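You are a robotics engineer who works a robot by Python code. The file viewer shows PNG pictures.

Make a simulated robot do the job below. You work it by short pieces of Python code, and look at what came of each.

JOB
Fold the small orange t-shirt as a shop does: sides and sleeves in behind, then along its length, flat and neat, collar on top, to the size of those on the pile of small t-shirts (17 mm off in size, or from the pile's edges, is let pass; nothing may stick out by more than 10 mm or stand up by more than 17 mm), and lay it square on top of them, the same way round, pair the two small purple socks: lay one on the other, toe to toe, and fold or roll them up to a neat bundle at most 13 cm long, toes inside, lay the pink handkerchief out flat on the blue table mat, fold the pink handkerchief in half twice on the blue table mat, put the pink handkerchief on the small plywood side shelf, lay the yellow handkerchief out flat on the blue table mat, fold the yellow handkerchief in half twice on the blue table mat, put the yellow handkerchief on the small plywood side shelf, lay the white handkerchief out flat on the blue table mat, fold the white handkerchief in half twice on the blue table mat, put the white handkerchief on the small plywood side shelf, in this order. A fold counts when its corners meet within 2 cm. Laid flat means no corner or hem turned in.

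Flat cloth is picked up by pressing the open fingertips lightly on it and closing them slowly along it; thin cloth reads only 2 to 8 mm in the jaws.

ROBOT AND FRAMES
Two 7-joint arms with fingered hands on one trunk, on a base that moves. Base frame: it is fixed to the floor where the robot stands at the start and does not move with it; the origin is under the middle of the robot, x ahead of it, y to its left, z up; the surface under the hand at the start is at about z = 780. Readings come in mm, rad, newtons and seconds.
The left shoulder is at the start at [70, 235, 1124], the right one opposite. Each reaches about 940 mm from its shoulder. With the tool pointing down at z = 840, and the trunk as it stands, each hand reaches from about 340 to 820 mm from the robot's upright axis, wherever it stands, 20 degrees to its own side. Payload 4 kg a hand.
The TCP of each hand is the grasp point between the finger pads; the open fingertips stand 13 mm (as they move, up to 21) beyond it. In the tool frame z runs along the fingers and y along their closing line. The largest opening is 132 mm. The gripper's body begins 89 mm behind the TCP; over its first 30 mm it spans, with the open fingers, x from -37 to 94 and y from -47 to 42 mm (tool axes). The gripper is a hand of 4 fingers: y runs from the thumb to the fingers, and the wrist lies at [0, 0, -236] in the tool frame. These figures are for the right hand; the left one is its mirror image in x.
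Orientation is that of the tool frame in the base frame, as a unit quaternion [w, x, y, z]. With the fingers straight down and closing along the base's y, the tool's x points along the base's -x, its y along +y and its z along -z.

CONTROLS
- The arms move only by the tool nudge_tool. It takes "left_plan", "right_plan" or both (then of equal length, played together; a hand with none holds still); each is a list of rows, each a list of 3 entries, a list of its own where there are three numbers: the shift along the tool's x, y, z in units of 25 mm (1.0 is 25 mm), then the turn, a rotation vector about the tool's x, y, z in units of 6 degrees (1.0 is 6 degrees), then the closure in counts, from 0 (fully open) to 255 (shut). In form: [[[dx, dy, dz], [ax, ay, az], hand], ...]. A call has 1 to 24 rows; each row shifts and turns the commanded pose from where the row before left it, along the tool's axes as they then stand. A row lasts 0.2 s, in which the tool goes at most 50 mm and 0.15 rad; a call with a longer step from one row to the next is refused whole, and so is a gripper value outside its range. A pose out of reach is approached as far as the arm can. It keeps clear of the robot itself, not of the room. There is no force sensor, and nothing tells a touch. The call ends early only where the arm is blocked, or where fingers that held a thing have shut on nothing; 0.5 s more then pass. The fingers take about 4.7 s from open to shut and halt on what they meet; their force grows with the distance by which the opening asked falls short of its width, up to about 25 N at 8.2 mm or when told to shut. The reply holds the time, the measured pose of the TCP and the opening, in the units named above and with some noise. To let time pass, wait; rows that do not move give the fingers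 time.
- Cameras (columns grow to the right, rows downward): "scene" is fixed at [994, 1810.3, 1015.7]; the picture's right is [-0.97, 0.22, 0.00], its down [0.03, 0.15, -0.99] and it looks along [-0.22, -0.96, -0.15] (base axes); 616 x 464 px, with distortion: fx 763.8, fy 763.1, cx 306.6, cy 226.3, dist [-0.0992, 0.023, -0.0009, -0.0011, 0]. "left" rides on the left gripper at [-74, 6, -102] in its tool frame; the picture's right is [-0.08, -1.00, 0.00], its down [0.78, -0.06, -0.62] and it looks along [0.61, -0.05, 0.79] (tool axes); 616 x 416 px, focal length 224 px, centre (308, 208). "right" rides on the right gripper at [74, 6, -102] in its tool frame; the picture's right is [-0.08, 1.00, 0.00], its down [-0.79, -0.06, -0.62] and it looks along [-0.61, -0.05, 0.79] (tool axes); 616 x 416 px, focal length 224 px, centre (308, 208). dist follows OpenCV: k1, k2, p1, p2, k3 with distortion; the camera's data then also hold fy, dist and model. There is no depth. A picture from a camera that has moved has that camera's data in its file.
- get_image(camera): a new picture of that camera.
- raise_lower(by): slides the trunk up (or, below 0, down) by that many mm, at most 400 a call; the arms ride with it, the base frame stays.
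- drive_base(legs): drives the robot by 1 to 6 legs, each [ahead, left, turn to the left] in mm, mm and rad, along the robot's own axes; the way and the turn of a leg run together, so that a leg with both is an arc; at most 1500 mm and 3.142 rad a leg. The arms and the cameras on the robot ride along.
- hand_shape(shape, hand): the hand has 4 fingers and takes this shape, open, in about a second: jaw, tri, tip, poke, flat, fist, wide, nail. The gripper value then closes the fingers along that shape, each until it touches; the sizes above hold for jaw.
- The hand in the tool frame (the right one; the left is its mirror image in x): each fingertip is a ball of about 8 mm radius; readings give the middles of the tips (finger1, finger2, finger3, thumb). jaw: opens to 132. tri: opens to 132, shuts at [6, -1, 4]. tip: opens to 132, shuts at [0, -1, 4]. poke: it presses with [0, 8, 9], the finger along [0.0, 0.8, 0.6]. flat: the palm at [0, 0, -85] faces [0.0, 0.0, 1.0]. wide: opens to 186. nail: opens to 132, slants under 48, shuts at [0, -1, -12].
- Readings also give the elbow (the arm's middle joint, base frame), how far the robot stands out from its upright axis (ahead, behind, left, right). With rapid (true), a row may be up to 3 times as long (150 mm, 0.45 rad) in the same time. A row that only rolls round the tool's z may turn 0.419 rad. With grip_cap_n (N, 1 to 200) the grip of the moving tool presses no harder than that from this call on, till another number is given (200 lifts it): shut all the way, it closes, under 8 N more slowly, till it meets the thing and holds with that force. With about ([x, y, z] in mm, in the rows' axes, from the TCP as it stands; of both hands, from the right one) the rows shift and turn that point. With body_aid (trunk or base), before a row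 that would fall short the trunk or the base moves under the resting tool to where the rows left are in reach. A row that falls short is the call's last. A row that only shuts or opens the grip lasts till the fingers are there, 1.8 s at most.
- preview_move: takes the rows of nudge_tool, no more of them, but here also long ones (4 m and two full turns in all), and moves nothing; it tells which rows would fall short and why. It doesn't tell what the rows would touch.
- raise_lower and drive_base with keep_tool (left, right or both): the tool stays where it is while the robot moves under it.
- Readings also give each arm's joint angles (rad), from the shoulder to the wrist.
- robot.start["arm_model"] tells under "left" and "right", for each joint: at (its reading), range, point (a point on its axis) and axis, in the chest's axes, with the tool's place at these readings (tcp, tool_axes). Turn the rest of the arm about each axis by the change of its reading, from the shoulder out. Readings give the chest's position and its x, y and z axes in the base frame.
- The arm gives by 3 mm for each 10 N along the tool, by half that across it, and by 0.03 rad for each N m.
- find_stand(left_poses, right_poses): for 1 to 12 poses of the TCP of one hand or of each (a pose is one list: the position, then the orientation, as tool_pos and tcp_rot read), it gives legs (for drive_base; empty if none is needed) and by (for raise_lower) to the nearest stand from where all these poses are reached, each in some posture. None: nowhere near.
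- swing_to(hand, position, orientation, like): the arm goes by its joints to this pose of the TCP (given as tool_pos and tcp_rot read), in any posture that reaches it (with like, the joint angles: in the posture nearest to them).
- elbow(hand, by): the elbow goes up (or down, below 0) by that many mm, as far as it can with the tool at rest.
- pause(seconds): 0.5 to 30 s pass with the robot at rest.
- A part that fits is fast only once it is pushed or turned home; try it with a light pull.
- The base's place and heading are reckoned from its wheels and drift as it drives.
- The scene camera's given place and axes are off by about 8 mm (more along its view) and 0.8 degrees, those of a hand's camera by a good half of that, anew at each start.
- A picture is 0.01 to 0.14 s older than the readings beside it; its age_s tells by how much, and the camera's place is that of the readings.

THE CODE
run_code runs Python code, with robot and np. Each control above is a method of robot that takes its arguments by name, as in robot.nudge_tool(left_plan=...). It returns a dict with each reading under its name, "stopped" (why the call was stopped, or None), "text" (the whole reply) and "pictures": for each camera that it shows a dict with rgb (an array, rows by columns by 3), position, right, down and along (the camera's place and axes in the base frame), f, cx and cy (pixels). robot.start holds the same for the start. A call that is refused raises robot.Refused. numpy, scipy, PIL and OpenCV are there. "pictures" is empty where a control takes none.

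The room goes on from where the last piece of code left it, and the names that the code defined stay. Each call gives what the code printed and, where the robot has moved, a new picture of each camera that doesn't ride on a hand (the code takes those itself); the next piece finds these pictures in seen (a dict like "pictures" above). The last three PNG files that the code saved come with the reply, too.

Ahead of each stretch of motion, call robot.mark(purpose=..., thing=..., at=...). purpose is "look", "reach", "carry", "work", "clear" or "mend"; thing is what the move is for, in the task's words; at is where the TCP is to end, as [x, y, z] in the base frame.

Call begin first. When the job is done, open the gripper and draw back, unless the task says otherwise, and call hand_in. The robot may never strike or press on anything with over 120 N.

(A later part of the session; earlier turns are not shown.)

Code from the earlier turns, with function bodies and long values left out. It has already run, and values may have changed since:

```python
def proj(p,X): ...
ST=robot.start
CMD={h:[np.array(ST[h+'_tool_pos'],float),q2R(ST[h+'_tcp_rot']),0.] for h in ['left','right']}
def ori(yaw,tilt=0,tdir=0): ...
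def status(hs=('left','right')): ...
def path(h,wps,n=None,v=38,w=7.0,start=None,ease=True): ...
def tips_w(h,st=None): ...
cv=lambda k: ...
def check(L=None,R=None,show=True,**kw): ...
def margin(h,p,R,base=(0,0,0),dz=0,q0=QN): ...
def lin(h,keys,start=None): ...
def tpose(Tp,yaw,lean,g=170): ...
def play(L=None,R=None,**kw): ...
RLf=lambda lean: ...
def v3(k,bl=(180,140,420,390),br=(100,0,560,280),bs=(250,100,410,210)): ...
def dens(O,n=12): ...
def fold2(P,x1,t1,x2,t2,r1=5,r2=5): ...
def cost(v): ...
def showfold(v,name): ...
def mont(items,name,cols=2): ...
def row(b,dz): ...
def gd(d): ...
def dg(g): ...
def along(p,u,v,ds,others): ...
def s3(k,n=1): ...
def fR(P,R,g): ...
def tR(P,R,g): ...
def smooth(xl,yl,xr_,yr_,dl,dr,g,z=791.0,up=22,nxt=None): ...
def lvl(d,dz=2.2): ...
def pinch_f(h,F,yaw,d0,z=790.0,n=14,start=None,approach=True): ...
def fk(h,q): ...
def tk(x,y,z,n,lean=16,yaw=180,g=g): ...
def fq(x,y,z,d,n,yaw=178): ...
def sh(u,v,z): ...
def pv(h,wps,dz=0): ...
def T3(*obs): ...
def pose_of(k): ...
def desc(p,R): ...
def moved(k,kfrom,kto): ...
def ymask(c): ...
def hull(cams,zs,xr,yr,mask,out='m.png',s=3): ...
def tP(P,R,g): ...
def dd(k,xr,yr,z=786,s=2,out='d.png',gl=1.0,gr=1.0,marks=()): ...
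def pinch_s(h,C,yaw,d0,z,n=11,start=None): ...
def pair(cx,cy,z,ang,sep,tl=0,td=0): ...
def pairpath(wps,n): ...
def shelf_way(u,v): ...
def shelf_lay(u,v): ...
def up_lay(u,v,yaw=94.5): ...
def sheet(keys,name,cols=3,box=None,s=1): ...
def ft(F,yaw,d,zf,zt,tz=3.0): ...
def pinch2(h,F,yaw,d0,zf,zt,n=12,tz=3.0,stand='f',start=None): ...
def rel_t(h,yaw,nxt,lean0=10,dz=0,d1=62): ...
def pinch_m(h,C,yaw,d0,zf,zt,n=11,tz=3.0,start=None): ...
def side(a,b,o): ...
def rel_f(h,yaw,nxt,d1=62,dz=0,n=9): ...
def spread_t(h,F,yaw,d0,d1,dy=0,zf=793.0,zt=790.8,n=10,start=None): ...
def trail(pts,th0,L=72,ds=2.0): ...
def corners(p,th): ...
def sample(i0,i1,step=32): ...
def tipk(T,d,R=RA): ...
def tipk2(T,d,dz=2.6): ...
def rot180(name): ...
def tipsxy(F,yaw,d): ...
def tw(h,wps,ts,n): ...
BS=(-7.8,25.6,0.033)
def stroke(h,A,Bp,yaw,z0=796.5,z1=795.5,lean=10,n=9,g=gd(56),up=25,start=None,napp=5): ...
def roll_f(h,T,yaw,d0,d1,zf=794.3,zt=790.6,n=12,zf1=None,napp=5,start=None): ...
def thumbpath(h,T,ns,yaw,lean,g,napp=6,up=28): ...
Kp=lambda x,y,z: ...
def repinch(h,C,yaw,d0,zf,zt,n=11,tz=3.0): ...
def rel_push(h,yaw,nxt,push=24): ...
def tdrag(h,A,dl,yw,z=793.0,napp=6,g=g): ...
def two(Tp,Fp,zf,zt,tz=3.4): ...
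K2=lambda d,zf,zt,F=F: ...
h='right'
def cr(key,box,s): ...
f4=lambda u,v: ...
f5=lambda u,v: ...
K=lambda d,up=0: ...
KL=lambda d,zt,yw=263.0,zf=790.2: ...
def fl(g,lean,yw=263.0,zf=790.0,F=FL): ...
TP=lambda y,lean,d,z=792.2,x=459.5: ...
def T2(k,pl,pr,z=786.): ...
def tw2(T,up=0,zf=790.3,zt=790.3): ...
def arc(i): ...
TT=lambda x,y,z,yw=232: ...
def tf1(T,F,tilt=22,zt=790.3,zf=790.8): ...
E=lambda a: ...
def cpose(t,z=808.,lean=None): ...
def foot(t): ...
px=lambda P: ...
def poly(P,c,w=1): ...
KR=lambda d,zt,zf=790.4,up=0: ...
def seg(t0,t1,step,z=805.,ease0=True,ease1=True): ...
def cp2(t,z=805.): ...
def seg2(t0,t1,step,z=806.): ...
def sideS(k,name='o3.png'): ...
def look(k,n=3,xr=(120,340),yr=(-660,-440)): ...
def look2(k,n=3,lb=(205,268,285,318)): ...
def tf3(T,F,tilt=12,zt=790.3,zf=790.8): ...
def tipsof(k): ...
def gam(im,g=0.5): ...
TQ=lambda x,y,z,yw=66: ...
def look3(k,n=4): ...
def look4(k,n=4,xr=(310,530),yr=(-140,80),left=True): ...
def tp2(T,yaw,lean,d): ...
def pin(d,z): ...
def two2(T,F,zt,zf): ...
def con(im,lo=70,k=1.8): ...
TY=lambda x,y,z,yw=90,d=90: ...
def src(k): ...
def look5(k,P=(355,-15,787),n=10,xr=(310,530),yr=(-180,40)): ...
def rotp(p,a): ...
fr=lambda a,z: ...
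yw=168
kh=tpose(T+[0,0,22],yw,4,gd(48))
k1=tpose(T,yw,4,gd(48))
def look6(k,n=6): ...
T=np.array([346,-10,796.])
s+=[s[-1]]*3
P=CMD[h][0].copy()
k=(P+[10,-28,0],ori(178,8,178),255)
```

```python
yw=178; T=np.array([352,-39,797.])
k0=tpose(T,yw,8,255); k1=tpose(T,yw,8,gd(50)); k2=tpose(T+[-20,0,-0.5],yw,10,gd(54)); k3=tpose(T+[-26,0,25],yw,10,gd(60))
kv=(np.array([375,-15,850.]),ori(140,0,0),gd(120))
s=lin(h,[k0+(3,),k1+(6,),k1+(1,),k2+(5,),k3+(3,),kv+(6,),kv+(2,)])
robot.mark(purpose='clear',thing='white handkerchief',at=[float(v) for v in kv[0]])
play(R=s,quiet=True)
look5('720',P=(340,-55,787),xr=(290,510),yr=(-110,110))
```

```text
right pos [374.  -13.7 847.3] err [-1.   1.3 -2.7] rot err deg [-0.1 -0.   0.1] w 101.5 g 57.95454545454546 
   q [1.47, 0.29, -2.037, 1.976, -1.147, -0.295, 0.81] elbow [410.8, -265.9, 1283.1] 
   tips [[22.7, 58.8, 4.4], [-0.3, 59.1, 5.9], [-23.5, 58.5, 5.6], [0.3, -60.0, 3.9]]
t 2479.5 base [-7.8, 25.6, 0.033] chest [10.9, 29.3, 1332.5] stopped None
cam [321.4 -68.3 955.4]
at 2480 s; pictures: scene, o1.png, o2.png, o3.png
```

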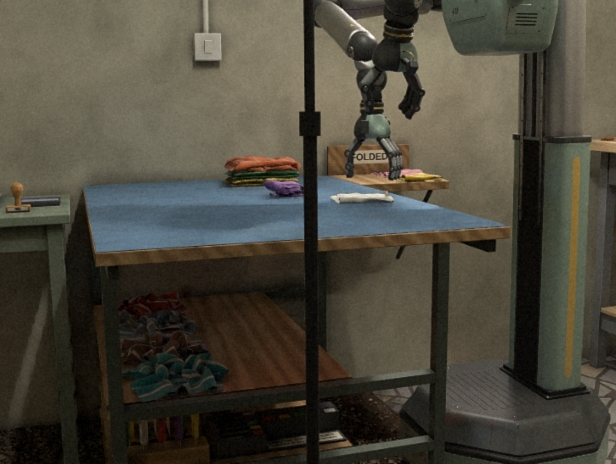

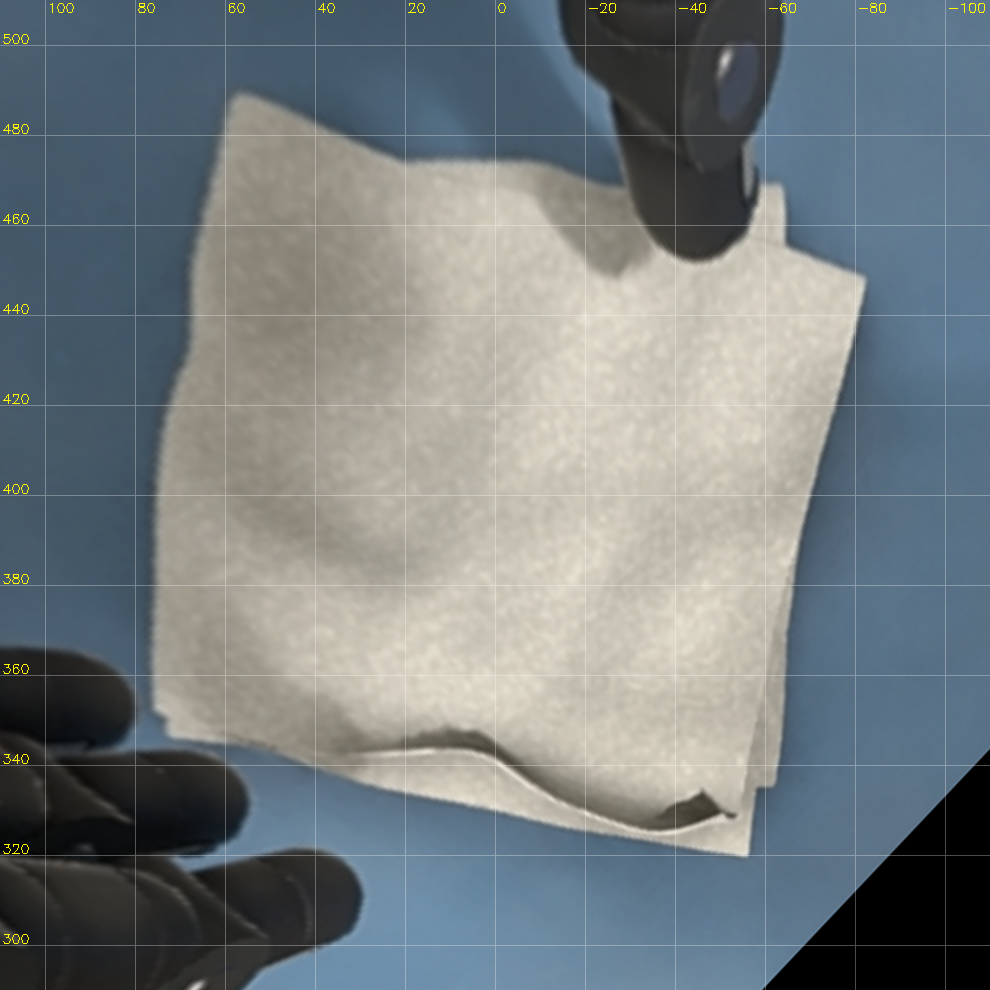

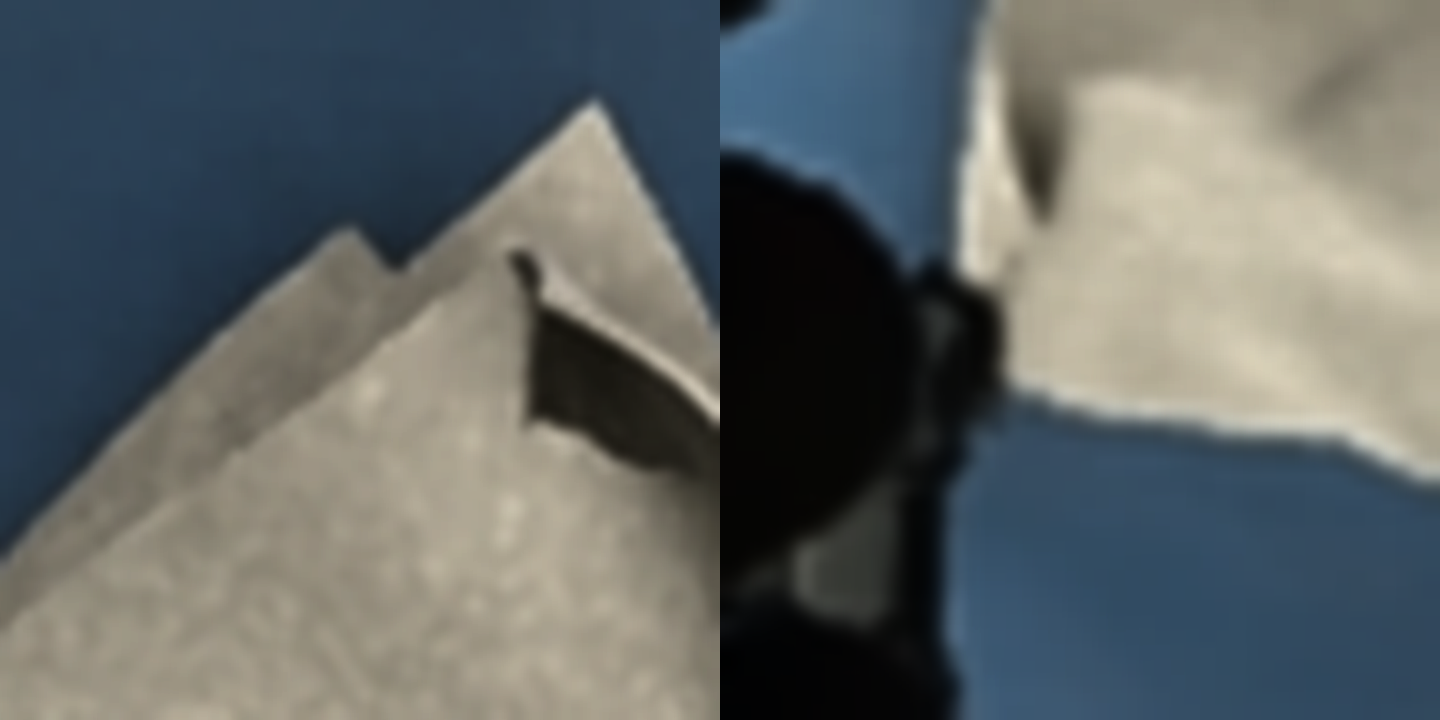

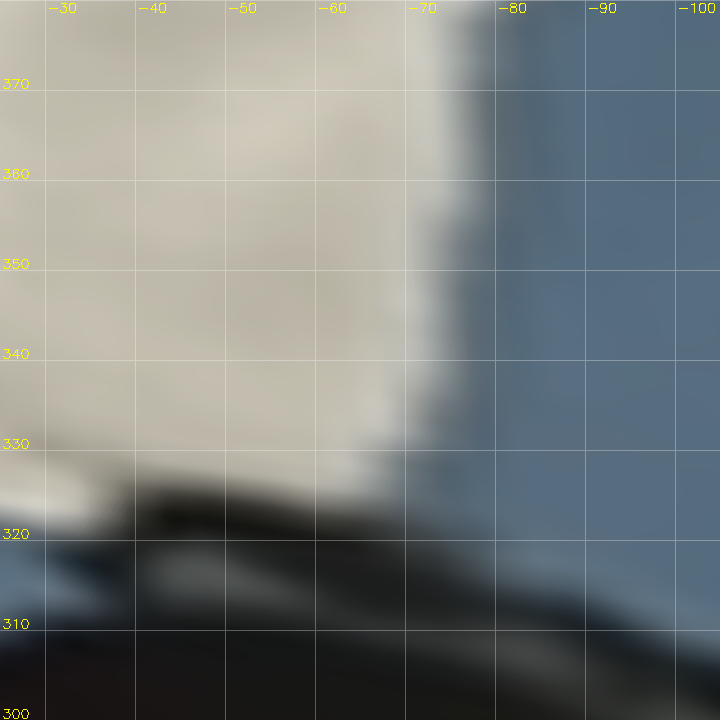

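```python
kh=two2((426,-62),(362,-25),820,822); k1=two2((426,-62),(362,-25),793.5,795); k2=two2((449,-47),(377,-24),793.5,795)
k3=two2((449,-47),(377,-24),790.5,796); k4=two2((449,-47),(350,-18),790.5,795); k5=two2((449,-47),(326,-12),790.5,794); k6=two2((449,-47),(322,-12),816,822)
kv=(np.array([380,-5,852.]),ori(150,0,0),gd(130))
s=path(h,[kh],v=24,w=6)+[kh]*3+lin(h,[k1+(4,),k1+(1,),k2+(7,),k3+(2,),k4+(6,),k5+(5,),k5+(1,),k6+(3,),kv+(4,),kv+(2,)],start=kh)
robot.mark(purpose='mend',thing='white handkerchief',at=[float(v) for v in k5[0]])
play(R=s,quiet=True)
look5('721',P=(340,-55,787),xr=(290,510),yr=(-110,110))
```

```text
right pos [378.9  -4.7 849.5] err [-1.1  0.3 -2.5] rot err deg [ 0.1 -0.1  0. ] w 112.3 g 38.63636363636363 
   q [1.484, 0.264, -2.037, 1.957, -1.14, -0.271, 0.642] elbow [414.0, -258.0, 1286.0] 
   tips [[23.4, 63.8, 6.0], [0.1, 63.9, 5.2], [-23.2, 64.1, 5.9], [0.0, -66.2, 3.2]]
t 2488.9 base [-7.7, 25.6, 0.033] chest [11.2, 29.1, 1331.3] stopped None
cam [336.5 -67.4 957.5]
at 2489 s; pictures: scene, o1.png, o2.png, o3.png
```

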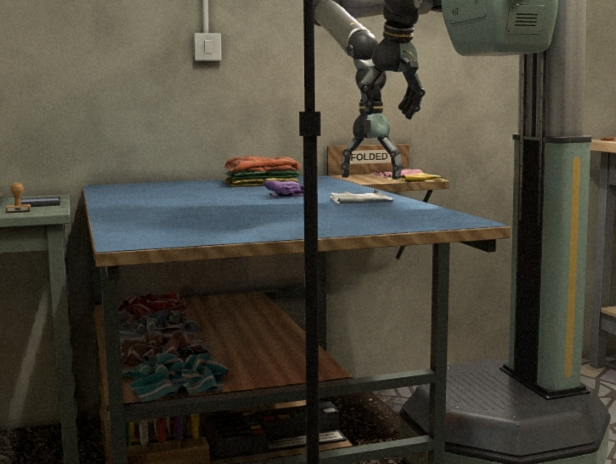

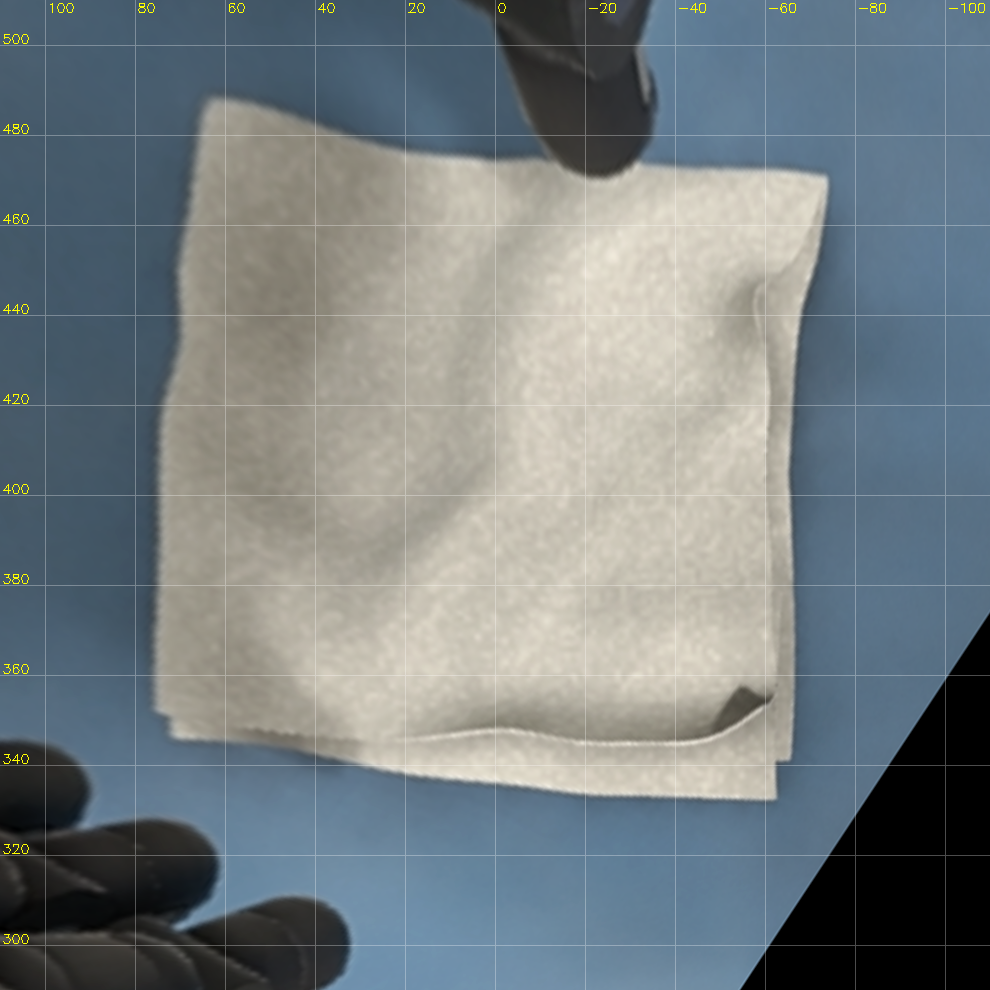

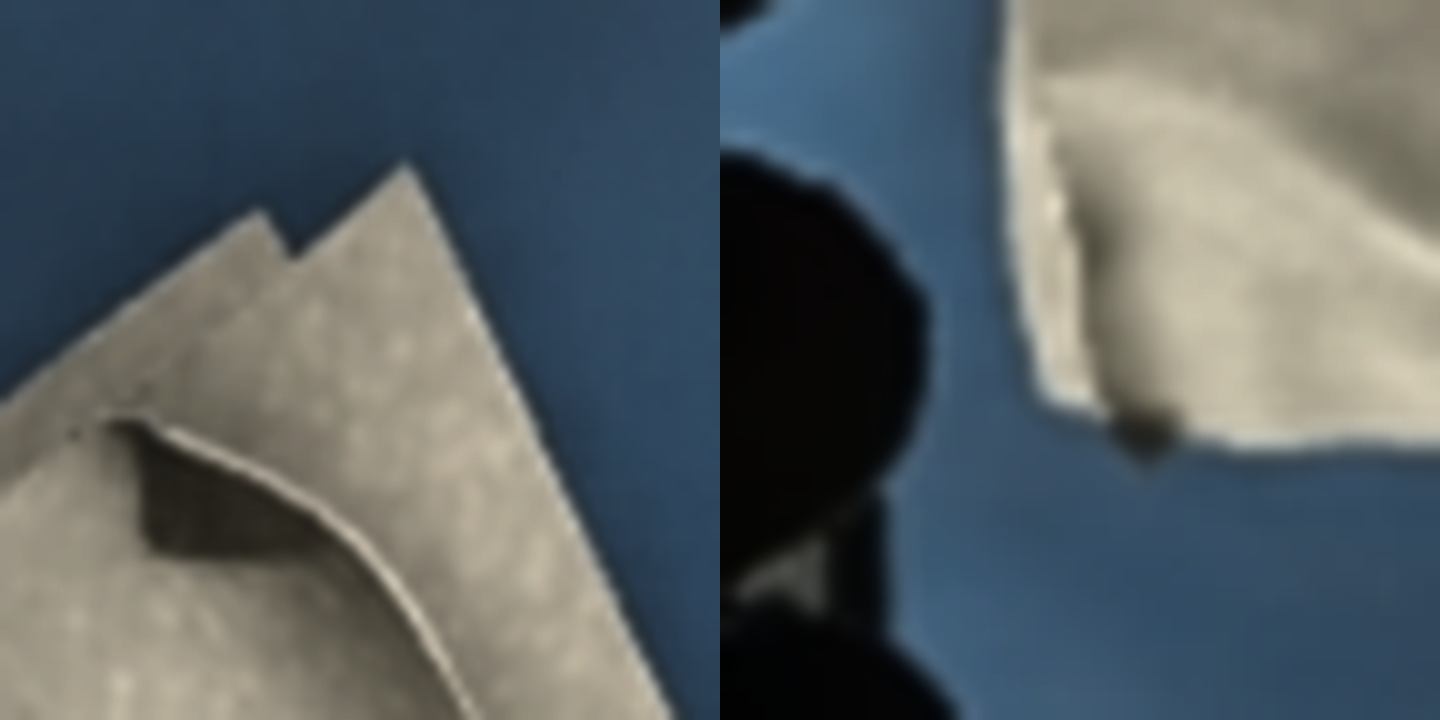

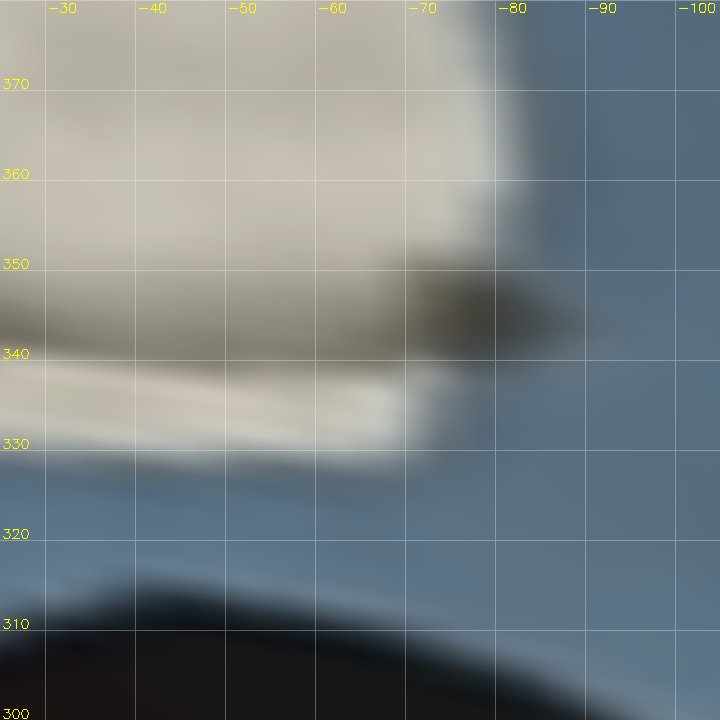

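```python
Tp=(425,-32)
kh=two2(Tp,(372,-31),822,824); k1=two2(Tp,(372,-31),790,792); k2=two2(Tp,(350,-31),790,790.5); k3=two2(Tp,(338,-31),790,790); k4=two2(Tp,(322,-31),790,790); k5=two2(Tp,(320,-31),816,820)
kv=(np.array([380,-5,852.]),ori(150,0,0),gd(130))
s=path(h,[kh],v=24,w=6)+[kh]*6+lin(h,[k1+(4,),k1+(1,),k2+(6,),k2+(4,),k3+(4,),k3+(4,),k4+(4,),k4+(1,),k5+(3,),kv+(4,),kv+(2,)],start=kh)
robot.mark(purpose='mend',thing='white handkerchief',at=[float(v) for v in k4[0]])
play(R=s,quiet=True)
look5('722',P=(340,-55,787),xr=(290,510),yr=(-110,110))
```

```text
right pos [378.2  -3.7 850.1] err [-1.8  1.3 -1.9] rot err deg [-0.1 -0.1  0.3] w 110.9 g 38.63636363636363 
   q [1.492, 0.255, -2.044, 1.957, -1.138, -0.265, 0.648] elbow [414.1, -255.0, 1287.9] 
   tips [[22.3, 64.3, 6.1], [0.2, 62.7, 6.2], [-23.2, 64.0, 6.0], [-0.4, -65.8, 3.8]]
t 2499.9 base [-7.8, 25.6, 0.033] chest [11.3, 29.4, 1330.7] stopped None
cam [336.1 -66.3 958. ]
at 2500 s; pictures: scene, o1.png, o2.png, o3.png
```

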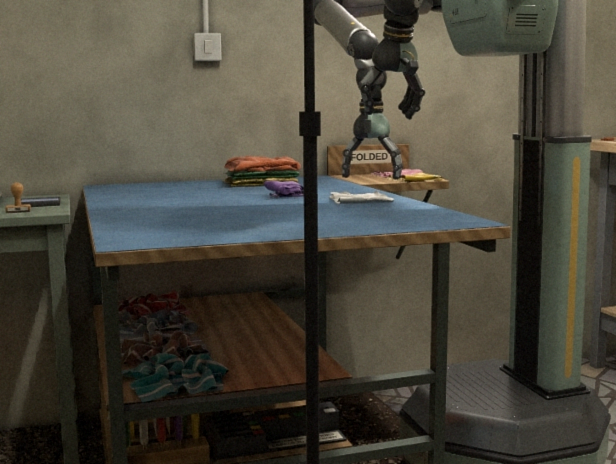

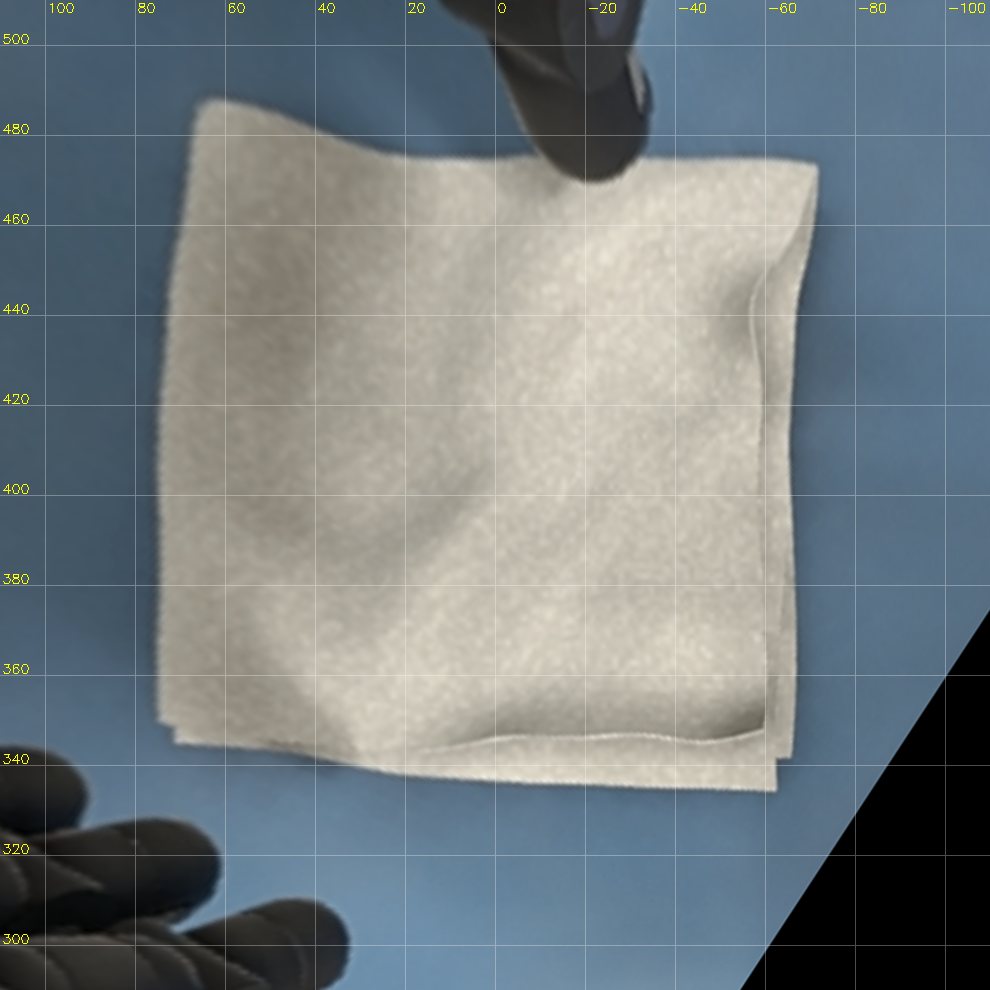

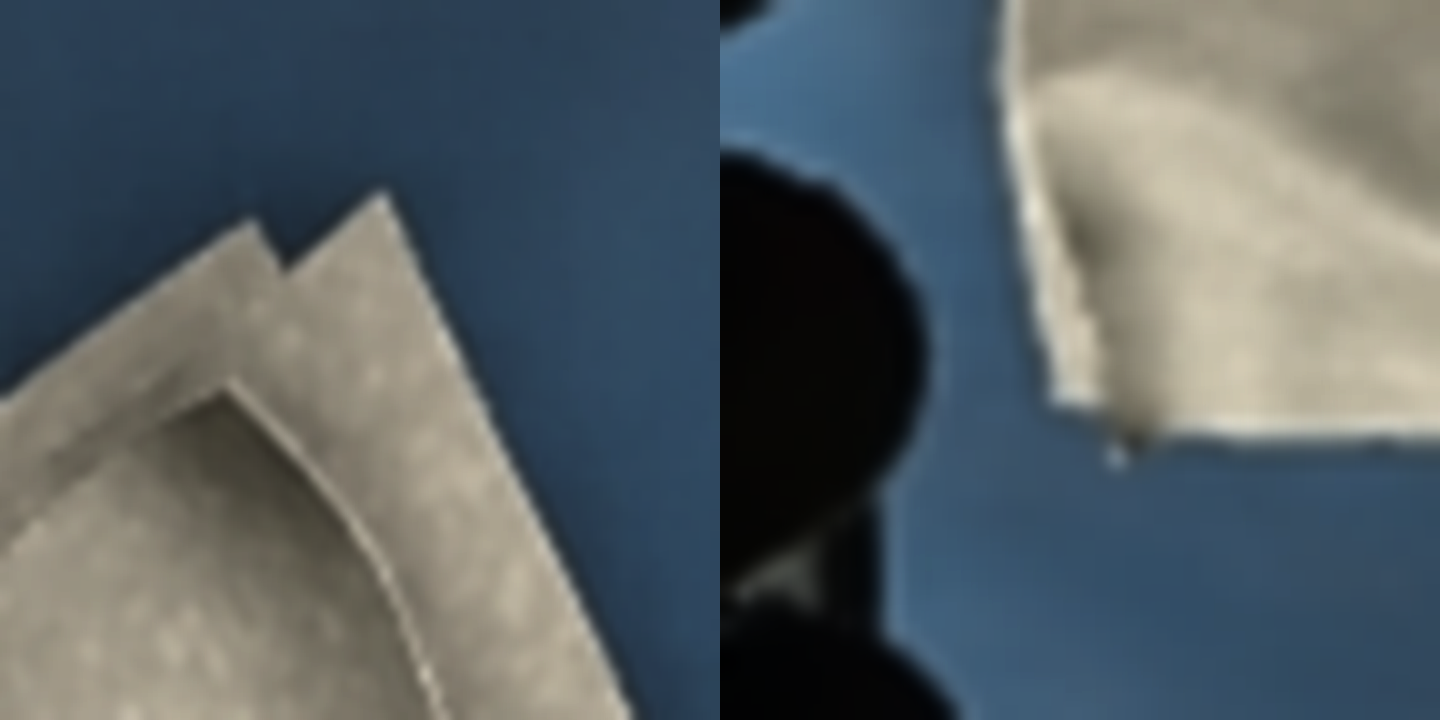

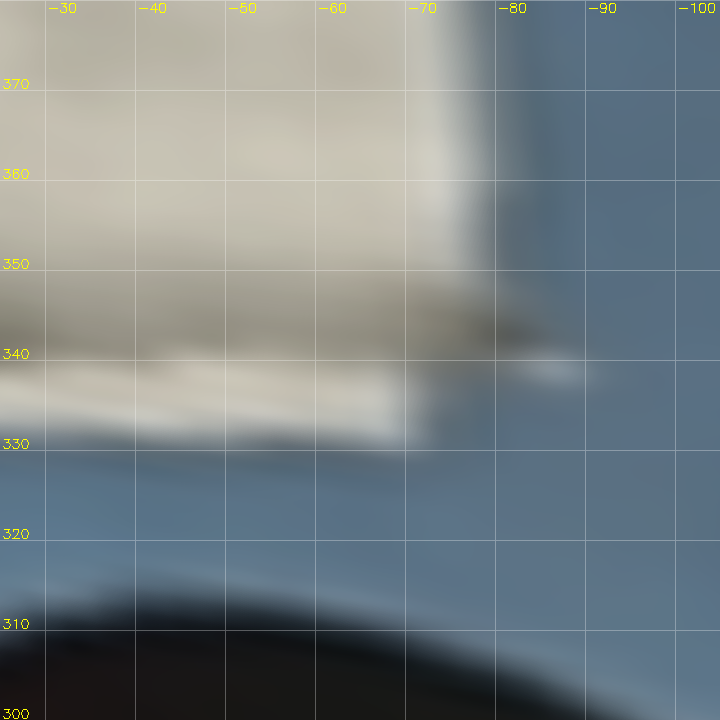

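```python
Tp=(425,-25)
kh=two2(Tp,(364,-35),822,824); k1=two2(Tp,(364,-35),791,795); k2=two2(Tp,(340,-35),791,793); k3=two2(Tp,(336,-35),791,789); k4=two2(Tp,(335,-23),791,789.5); k5=two2(Tp,(330,-23),816,820)
kv=(np.array([385,0,850.]),ori(135,0,0),gd(120))
s=path(h,[kh],v=24,w=6)+[kh]*6+lin(h,[k1+(4,),k2+(6,),k3+(2,),k3+(12,),k4+(4,),k4+(10,),k5+(3,),kv+(5,),kv+(2,)],start=kh)
robot.mark(purpose='mend',thing='white handkerchief',at=[float(v) for v in k4[0]])
play(R=s,quiet=True)
look5('723',P=(340,-55,787),xr=(290,510),yr=(-110,110))
```

```text
right pos [383.3   1.2 848.2] err [-1.7  1.2 -1.8] rot err deg [-0.2 -0.1  0. ] w 100.8 g 57.95454545454546 
   q [1.457, 0.255, -2.004, 1.925, -1.175, -0.274, 0.892] elbow [413.1, -254.0, 1277.9] 
   tips [[22.4, 59.1, 6.0], [0.6, 58.9, 6.0], [-23.6, 58.6, 5.7], [-0.2, -60.9, 4.0]]
t 2514.4 base [-7.8, 25.6, 0.033] chest [11.2, 29.4, 1331.0] stopped None
cam [326.1 -48.  956.4]
at 2514 s; pictures: scene, o1.png, o2.png, o3.png
```

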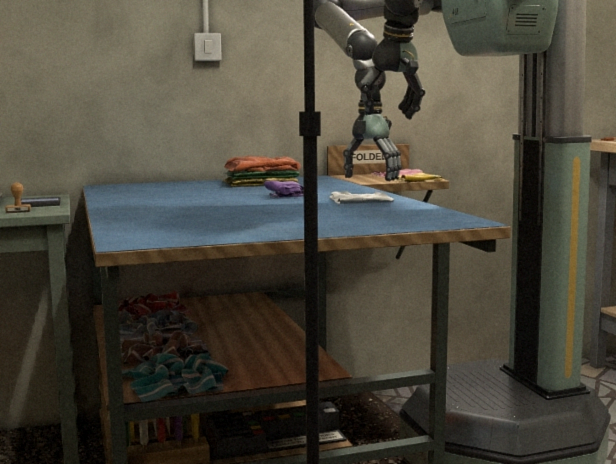

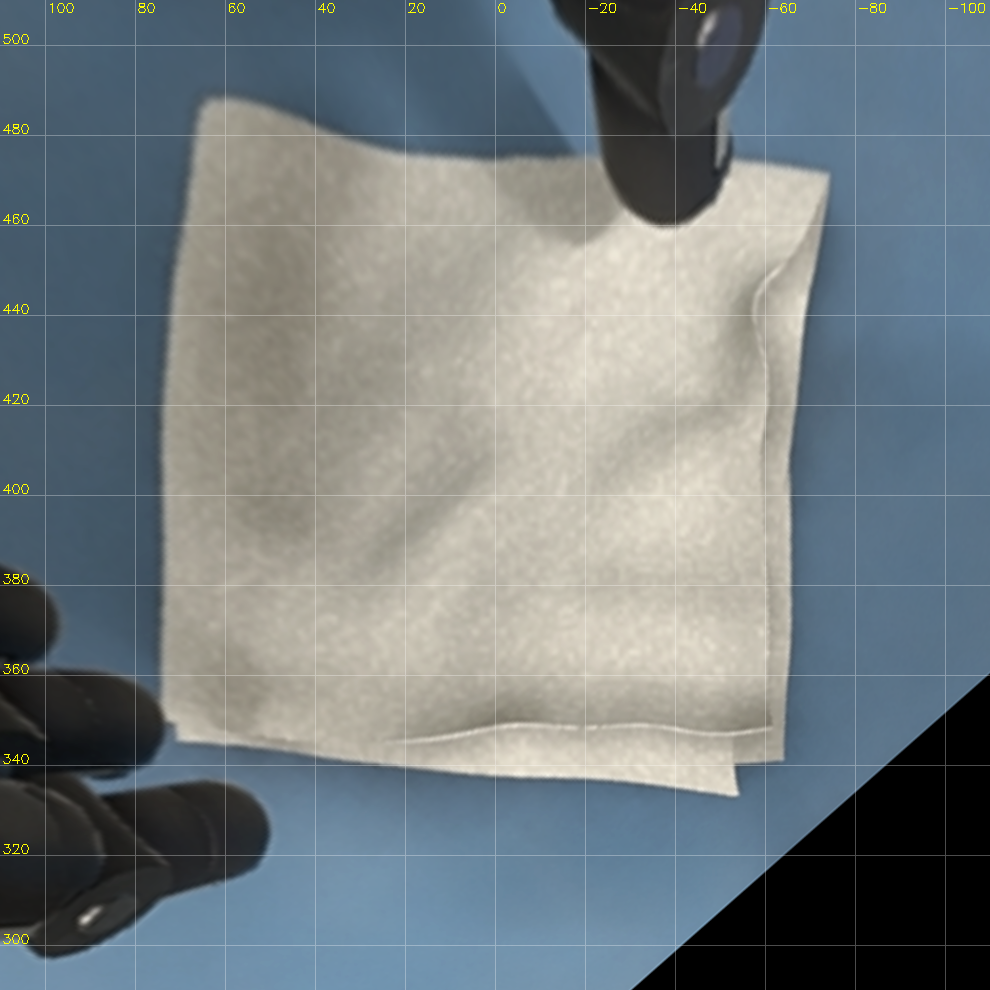

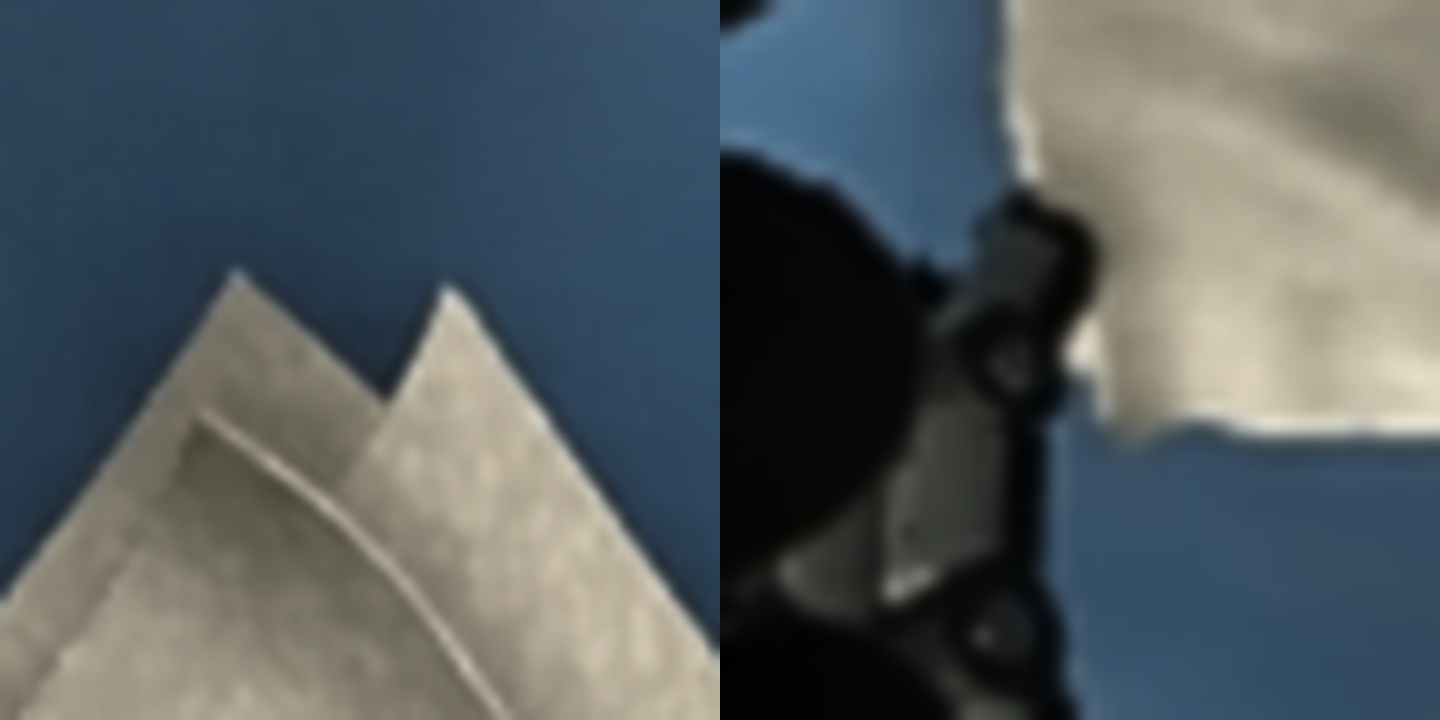

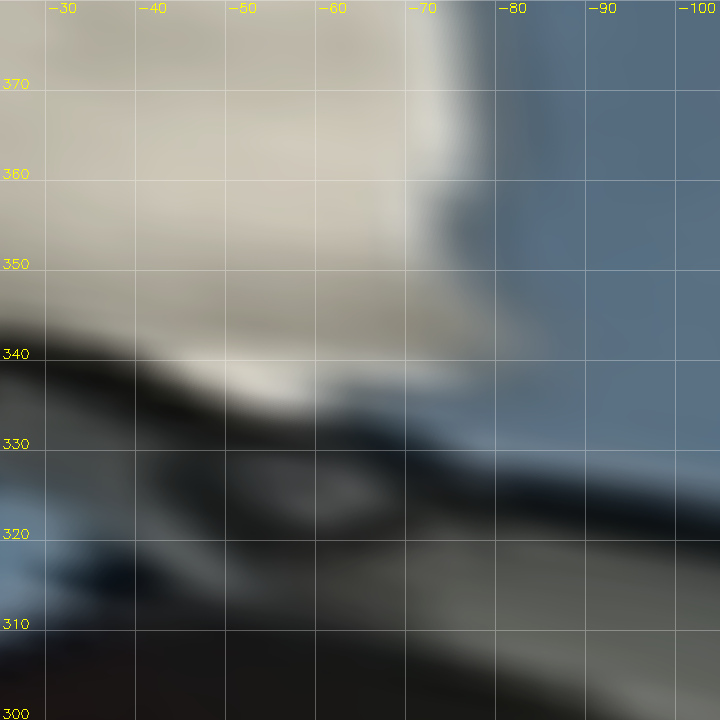

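```python
R92=ori(92,0,0)
WP=[(np.array([411,45,945.]),ori(85,0,0),255),(np.array([400,-180,955.]),ori(88,0,0),255),(np.array([325,-410,955.]),R92,255),(np.array([236,-580,945.]),R92,255),(np.array([235,-575,911.]),R92,255),(np.array([233,-525,862.]),R92,255),(np.array([231,-474,824.]),ori(92,5,272),255),(np.array([230,-445,802.]),ori(92,10,272),255)]
q=np.array(ST['right_joint angles'])
for a in path(h,WP,v=45):
    m,q,el=margin(h,a[0],a[1],base=BS,dz=120,q0=q); print(np.round(a[0]),round(m,2),np.round(q,1),np.round(el))
check(R=WP)
yw=85; T=np.array([410,36,792.5])
ka=tpose(T+[0,0,22],yw,-2,gd(58))
s=path(h,[ka],v=28,w=7)+[ka]*3+lin(h,[tpose(T,yw,-2,gd(58))+(4,),tpose(T,yw,-2.6,gd(48))+(3,),tpose(T,yw,-3.5,gd(36))+(4,),tpose(T+[0,0,1],yw,-4,gd(24))+(4,),tpose(T+[0,0,2],yw,-3,255)+(3,)],start=ka); s+=[s[-1]]*3
robot.mark(purpose='reach',thing='white handkerchief',at=[float(v) for v in s[-1][0]])
play(R=s,quiet=True)
look4('724',3,xr=(290,510),yr=(-110,110))
```

```text
[388.   8. 859.] 0.42 [ 1.2  0.2 -2.   1.6 -1.  -0.4  0.7] [ 400. -239. 1310.]
[394.  21. 876.] 0.35 [ 1.2  0.2 -2.   1.6 -1.1 -0.4  0.8] [ 401. -234. 1312.]
[399.  31. 893.] 0.35 [ 1.3  0.1 -2.   1.6 -1.1 -0.3  1. ] [ 409. -223. 1330.]
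[403.  38. 907.] 0.35 [ 1.3  0.1 -2.   1.6 -1.1 -0.3  1.1] [ 415. -215. 1346.]
[406.  42. 920.] 0.35 [ 1.4  0.1 -2.   1.6 -1.1 -0.2  1.3] [ 418. -210. 1359.]
[409.  44. 931.] 0.35 [ 1.4  0.1 -2.   1.6 -1.1 -0.2  1.4] [ 421. -208. 1370.]
[410.  45. 939.] 0.35 [ 1.4  0.1 -2.   1.7 -1.1 -0.2  1.5] [ 423. -207. 1379.]
[411.  45. 944.] 0.35 [ 1.4  0.1 -2.   1.7 -1.1 -0.2  1.7] [ 424. -206. 1384.]
[411.  37. 947.] 0.35 [ 1.4  0.1 -2.   1.7 -1.1 -0.2  1.7] [ 425. -214. 1387.]
[410.   6. 950.] 0.35 [ 1.5  0.2 -2.   1.8 -1.1 -0.2  1.6] [ 423. -246. 1390.]
[408. -41. 952.] 0.36 [ 1.5  0.4 -2.   1.9 -1.1 -0.3  1.6] [ 416. -293. 1393.]
[405. -96. 954.] 0.37 [ 1.5  0.5 -2.1  2.  -1.1 -0.3  1.5] [ 398. -347. 1396.]
[ 402. -149.  955.] 0.38 [ 1.5  0.7 -2.1  2.  -1.1 -0.3  1.4] [ 372. -397. 1399.]
[ 399. -192.  955.] 0.4 [ 1.5  0.8 -2.1  2.  -1.1 -0.3  1.2] [ 345. -435. 1404.]
[ 391. -233.  955.] 0.42 [ 1.5  0.9 -2.1  2.1 -1.  -0.3  1.1] [ 314. -467. 1408.]
[ 380. -272.  955.] 0.43 [ 1.5  1.1 -2.1  2.1 -1.  -0.3  1. ] [ 279. -495. 1412.]
[ 366. -312.  955.] 0.42 [ 1.5  1.2 -2.1  2.1 -1.  -0.3  0.8] [ 240. -519. 1416.]
[ 350. -351.  955.] 0.43 [ 1.5  1.3 -2.1  2.1 -1.  -0.3  0.7] [ 199. -537. 1420.]
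[ 333. -390.  955.] 0.44 [ 1.5  1.4 -2.1  2.1 -1.  -0.3  0.5] [ 159. -550. 1424.]
[ 317. -429.  955.] 0.44 [ 1.5  1.6 -2.1  2.  -1.  -0.3  0.4] [ 121. -556. 1428.]
[ 294. -476.  954.] 0.44 [ 1.5  1.7 -2.1  2.  -1.  -0.2  0.2] [  80. -559. 1433.]
[ 269. -524.  953.] 0.45 [ 1.5  1.8 -2.1  1.9 -0.9 -0.2  0.1] [  46. -557. 1437.]
[ 248. -561.  950.] 0.44 [ 1.5  1.8 -2.1  1.8 -0.9 -0.1 -0.1] [  27. -555. 1440.]
[ 237. -580.  946.] 0.43 [ 1.4  1.8 -2.1  1.8 -0.9 -0.1 -0.1] [  22. -554. 1441.]
[ 235. -575.  911.] 0.4 [ 1.3  1.7 -2.2  1.7 -0.7 -0.1 -0.1] [  54. -558. 1441.]
[ 234. -549.  880.] 0.38 [ 1.2  1.7 -2.2  1.7 -0.6 -0.1  0. ] [  83. -559. 1433.]
[ 233. -515.  854.] 0.37 [ 1.1  1.6 -2.2  1.8 -0.5 -0.2  0.1] [ 110. -557. 1418.]
[ 231. -481.  829.] 0.36 [ 1.   1.5 -2.2  1.8 -0.4 -0.4  0.2] [ 139. -551. 1397.]
[ 230. -457.  811.] 0.36 [ 1.   1.3 -2.2  1.8 -0.4 -0.5  0.3] [ 166. -541. 1374.]
[ 230. -445.  802.] 0.37 [ 0.9  1.3 -2.2  1.8 -0.4 -0.6  0.3] [ 178. -534. 1361.]
every row is in reach
right pos [409.   48.6 797. ] err [-1.9  2.8 -0.8] rot err deg [-0.1  0.1  0.2] w 3.8 g 255.0 
   q [1.278, 0.094, -1.918, 1.571, -1.25, -0.302, 1.606] elbow [401.9, -198.0, 1220.1] 
   tips [[23.3, 4.3, 3.9], [0.3, 11.9, 5.6], [-23.1, 5.0, 3.3], [-0.4, -6.3, 1.7]]
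t 2522.4 base [-7.8, 25.6, 0.033] chest [10.8, 29.8, 1331.5] stopped None
[[386.1  54.6 792.9]
 [409.7  60.2 790.8]
 [432.4  51.5 793.4]
 [408.9  42.2 795.6]]
cam [334.5  65.1 904.7]
at 2522 s; pictures: scene, o1.png, o2.png, o3.png
```

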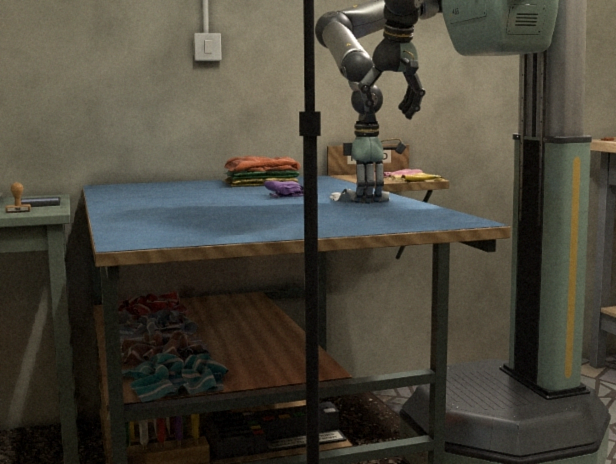

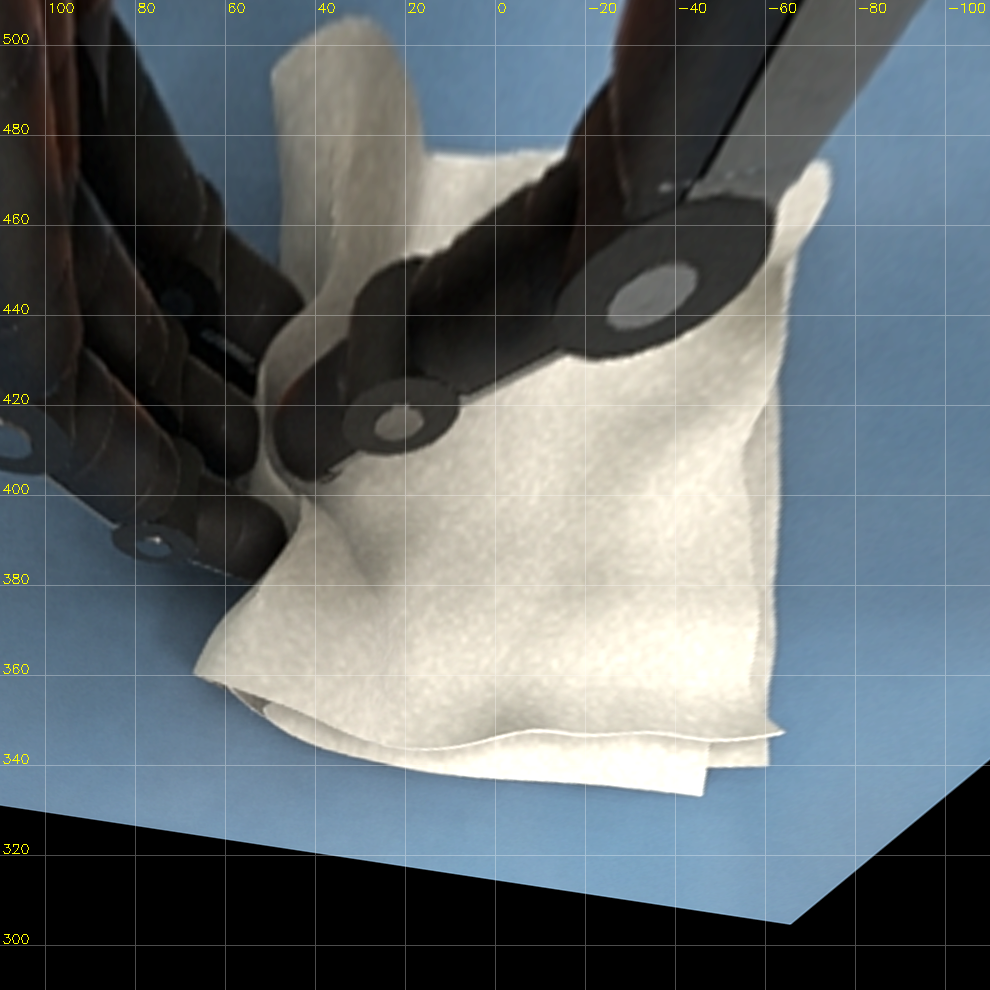

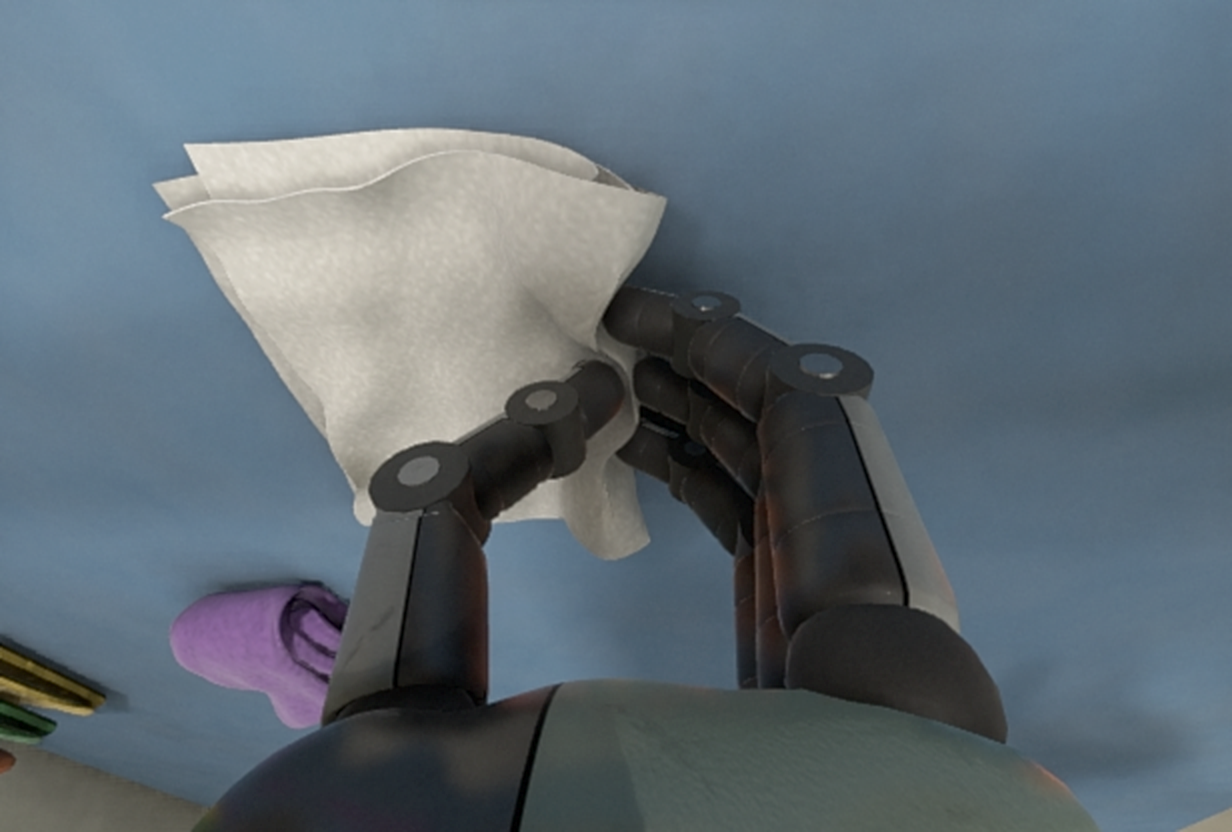

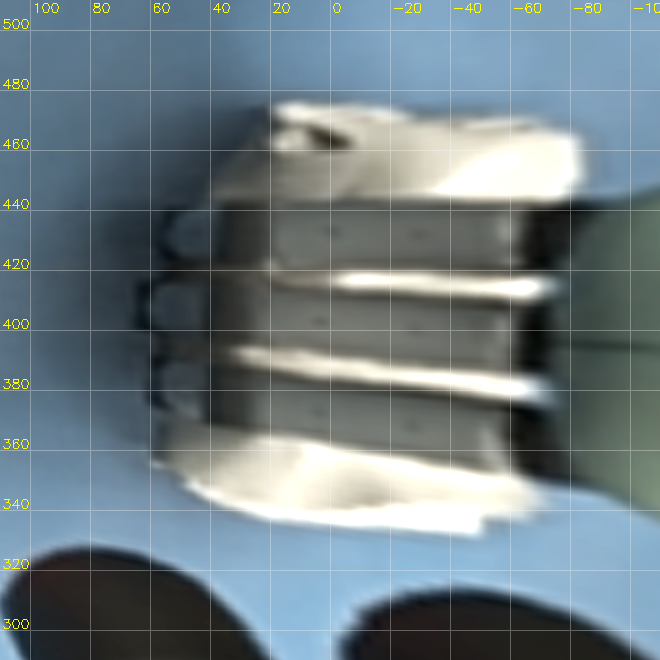

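```python
P=CMD[h][0].copy(); Rv=ori(86,0,0)
g=(np.array([409,5,945.]),Rv,255)
s=path(h,[(P+[-1,-10,45],ori(85,-2,85),255),(P+[-2,-30,98],Rv,255),g],n=15)
robot.mark(purpose='carry',thing='white handkerchief',at=[230.,-445.,802.])
play(R=s+[s[-1]],quiet=True)
status(('right',)); s3('725',5)
gam(cr('R725',(160,0,480,280),4),0.8).save('o1.png'); cr('S725',(320,120,410,210),11).save('o2.png'); gam(cr('L725',(215,160,355,280),8),1.0).rotate(180).save('o3.png')
```

```text
right pos [407.3   6.6 943.2] err [-1.7  1.6 -1.8] rot err deg [-0.3 -0.1  0.3] w 1.4 g 255 
   q [1.674, 0.271, -1.922, 2.012, -1.243, -0.059, 1.815] elbow [414.9, -257.8, 1356.0] 
   tips [[22.7, 3.7, 3.5], [-0.3, 10.5, 6.1], [-23.0, 1.4, 3.6], [-0.4, -6.3, 1.7]]
t 2525.8 base [-7.8, 25.6, 0.033] chest [11.4, 29.3, 1332.1] stopped None
at 2527 s; pictures: scene, o1.png, o2.png, o3.png
```

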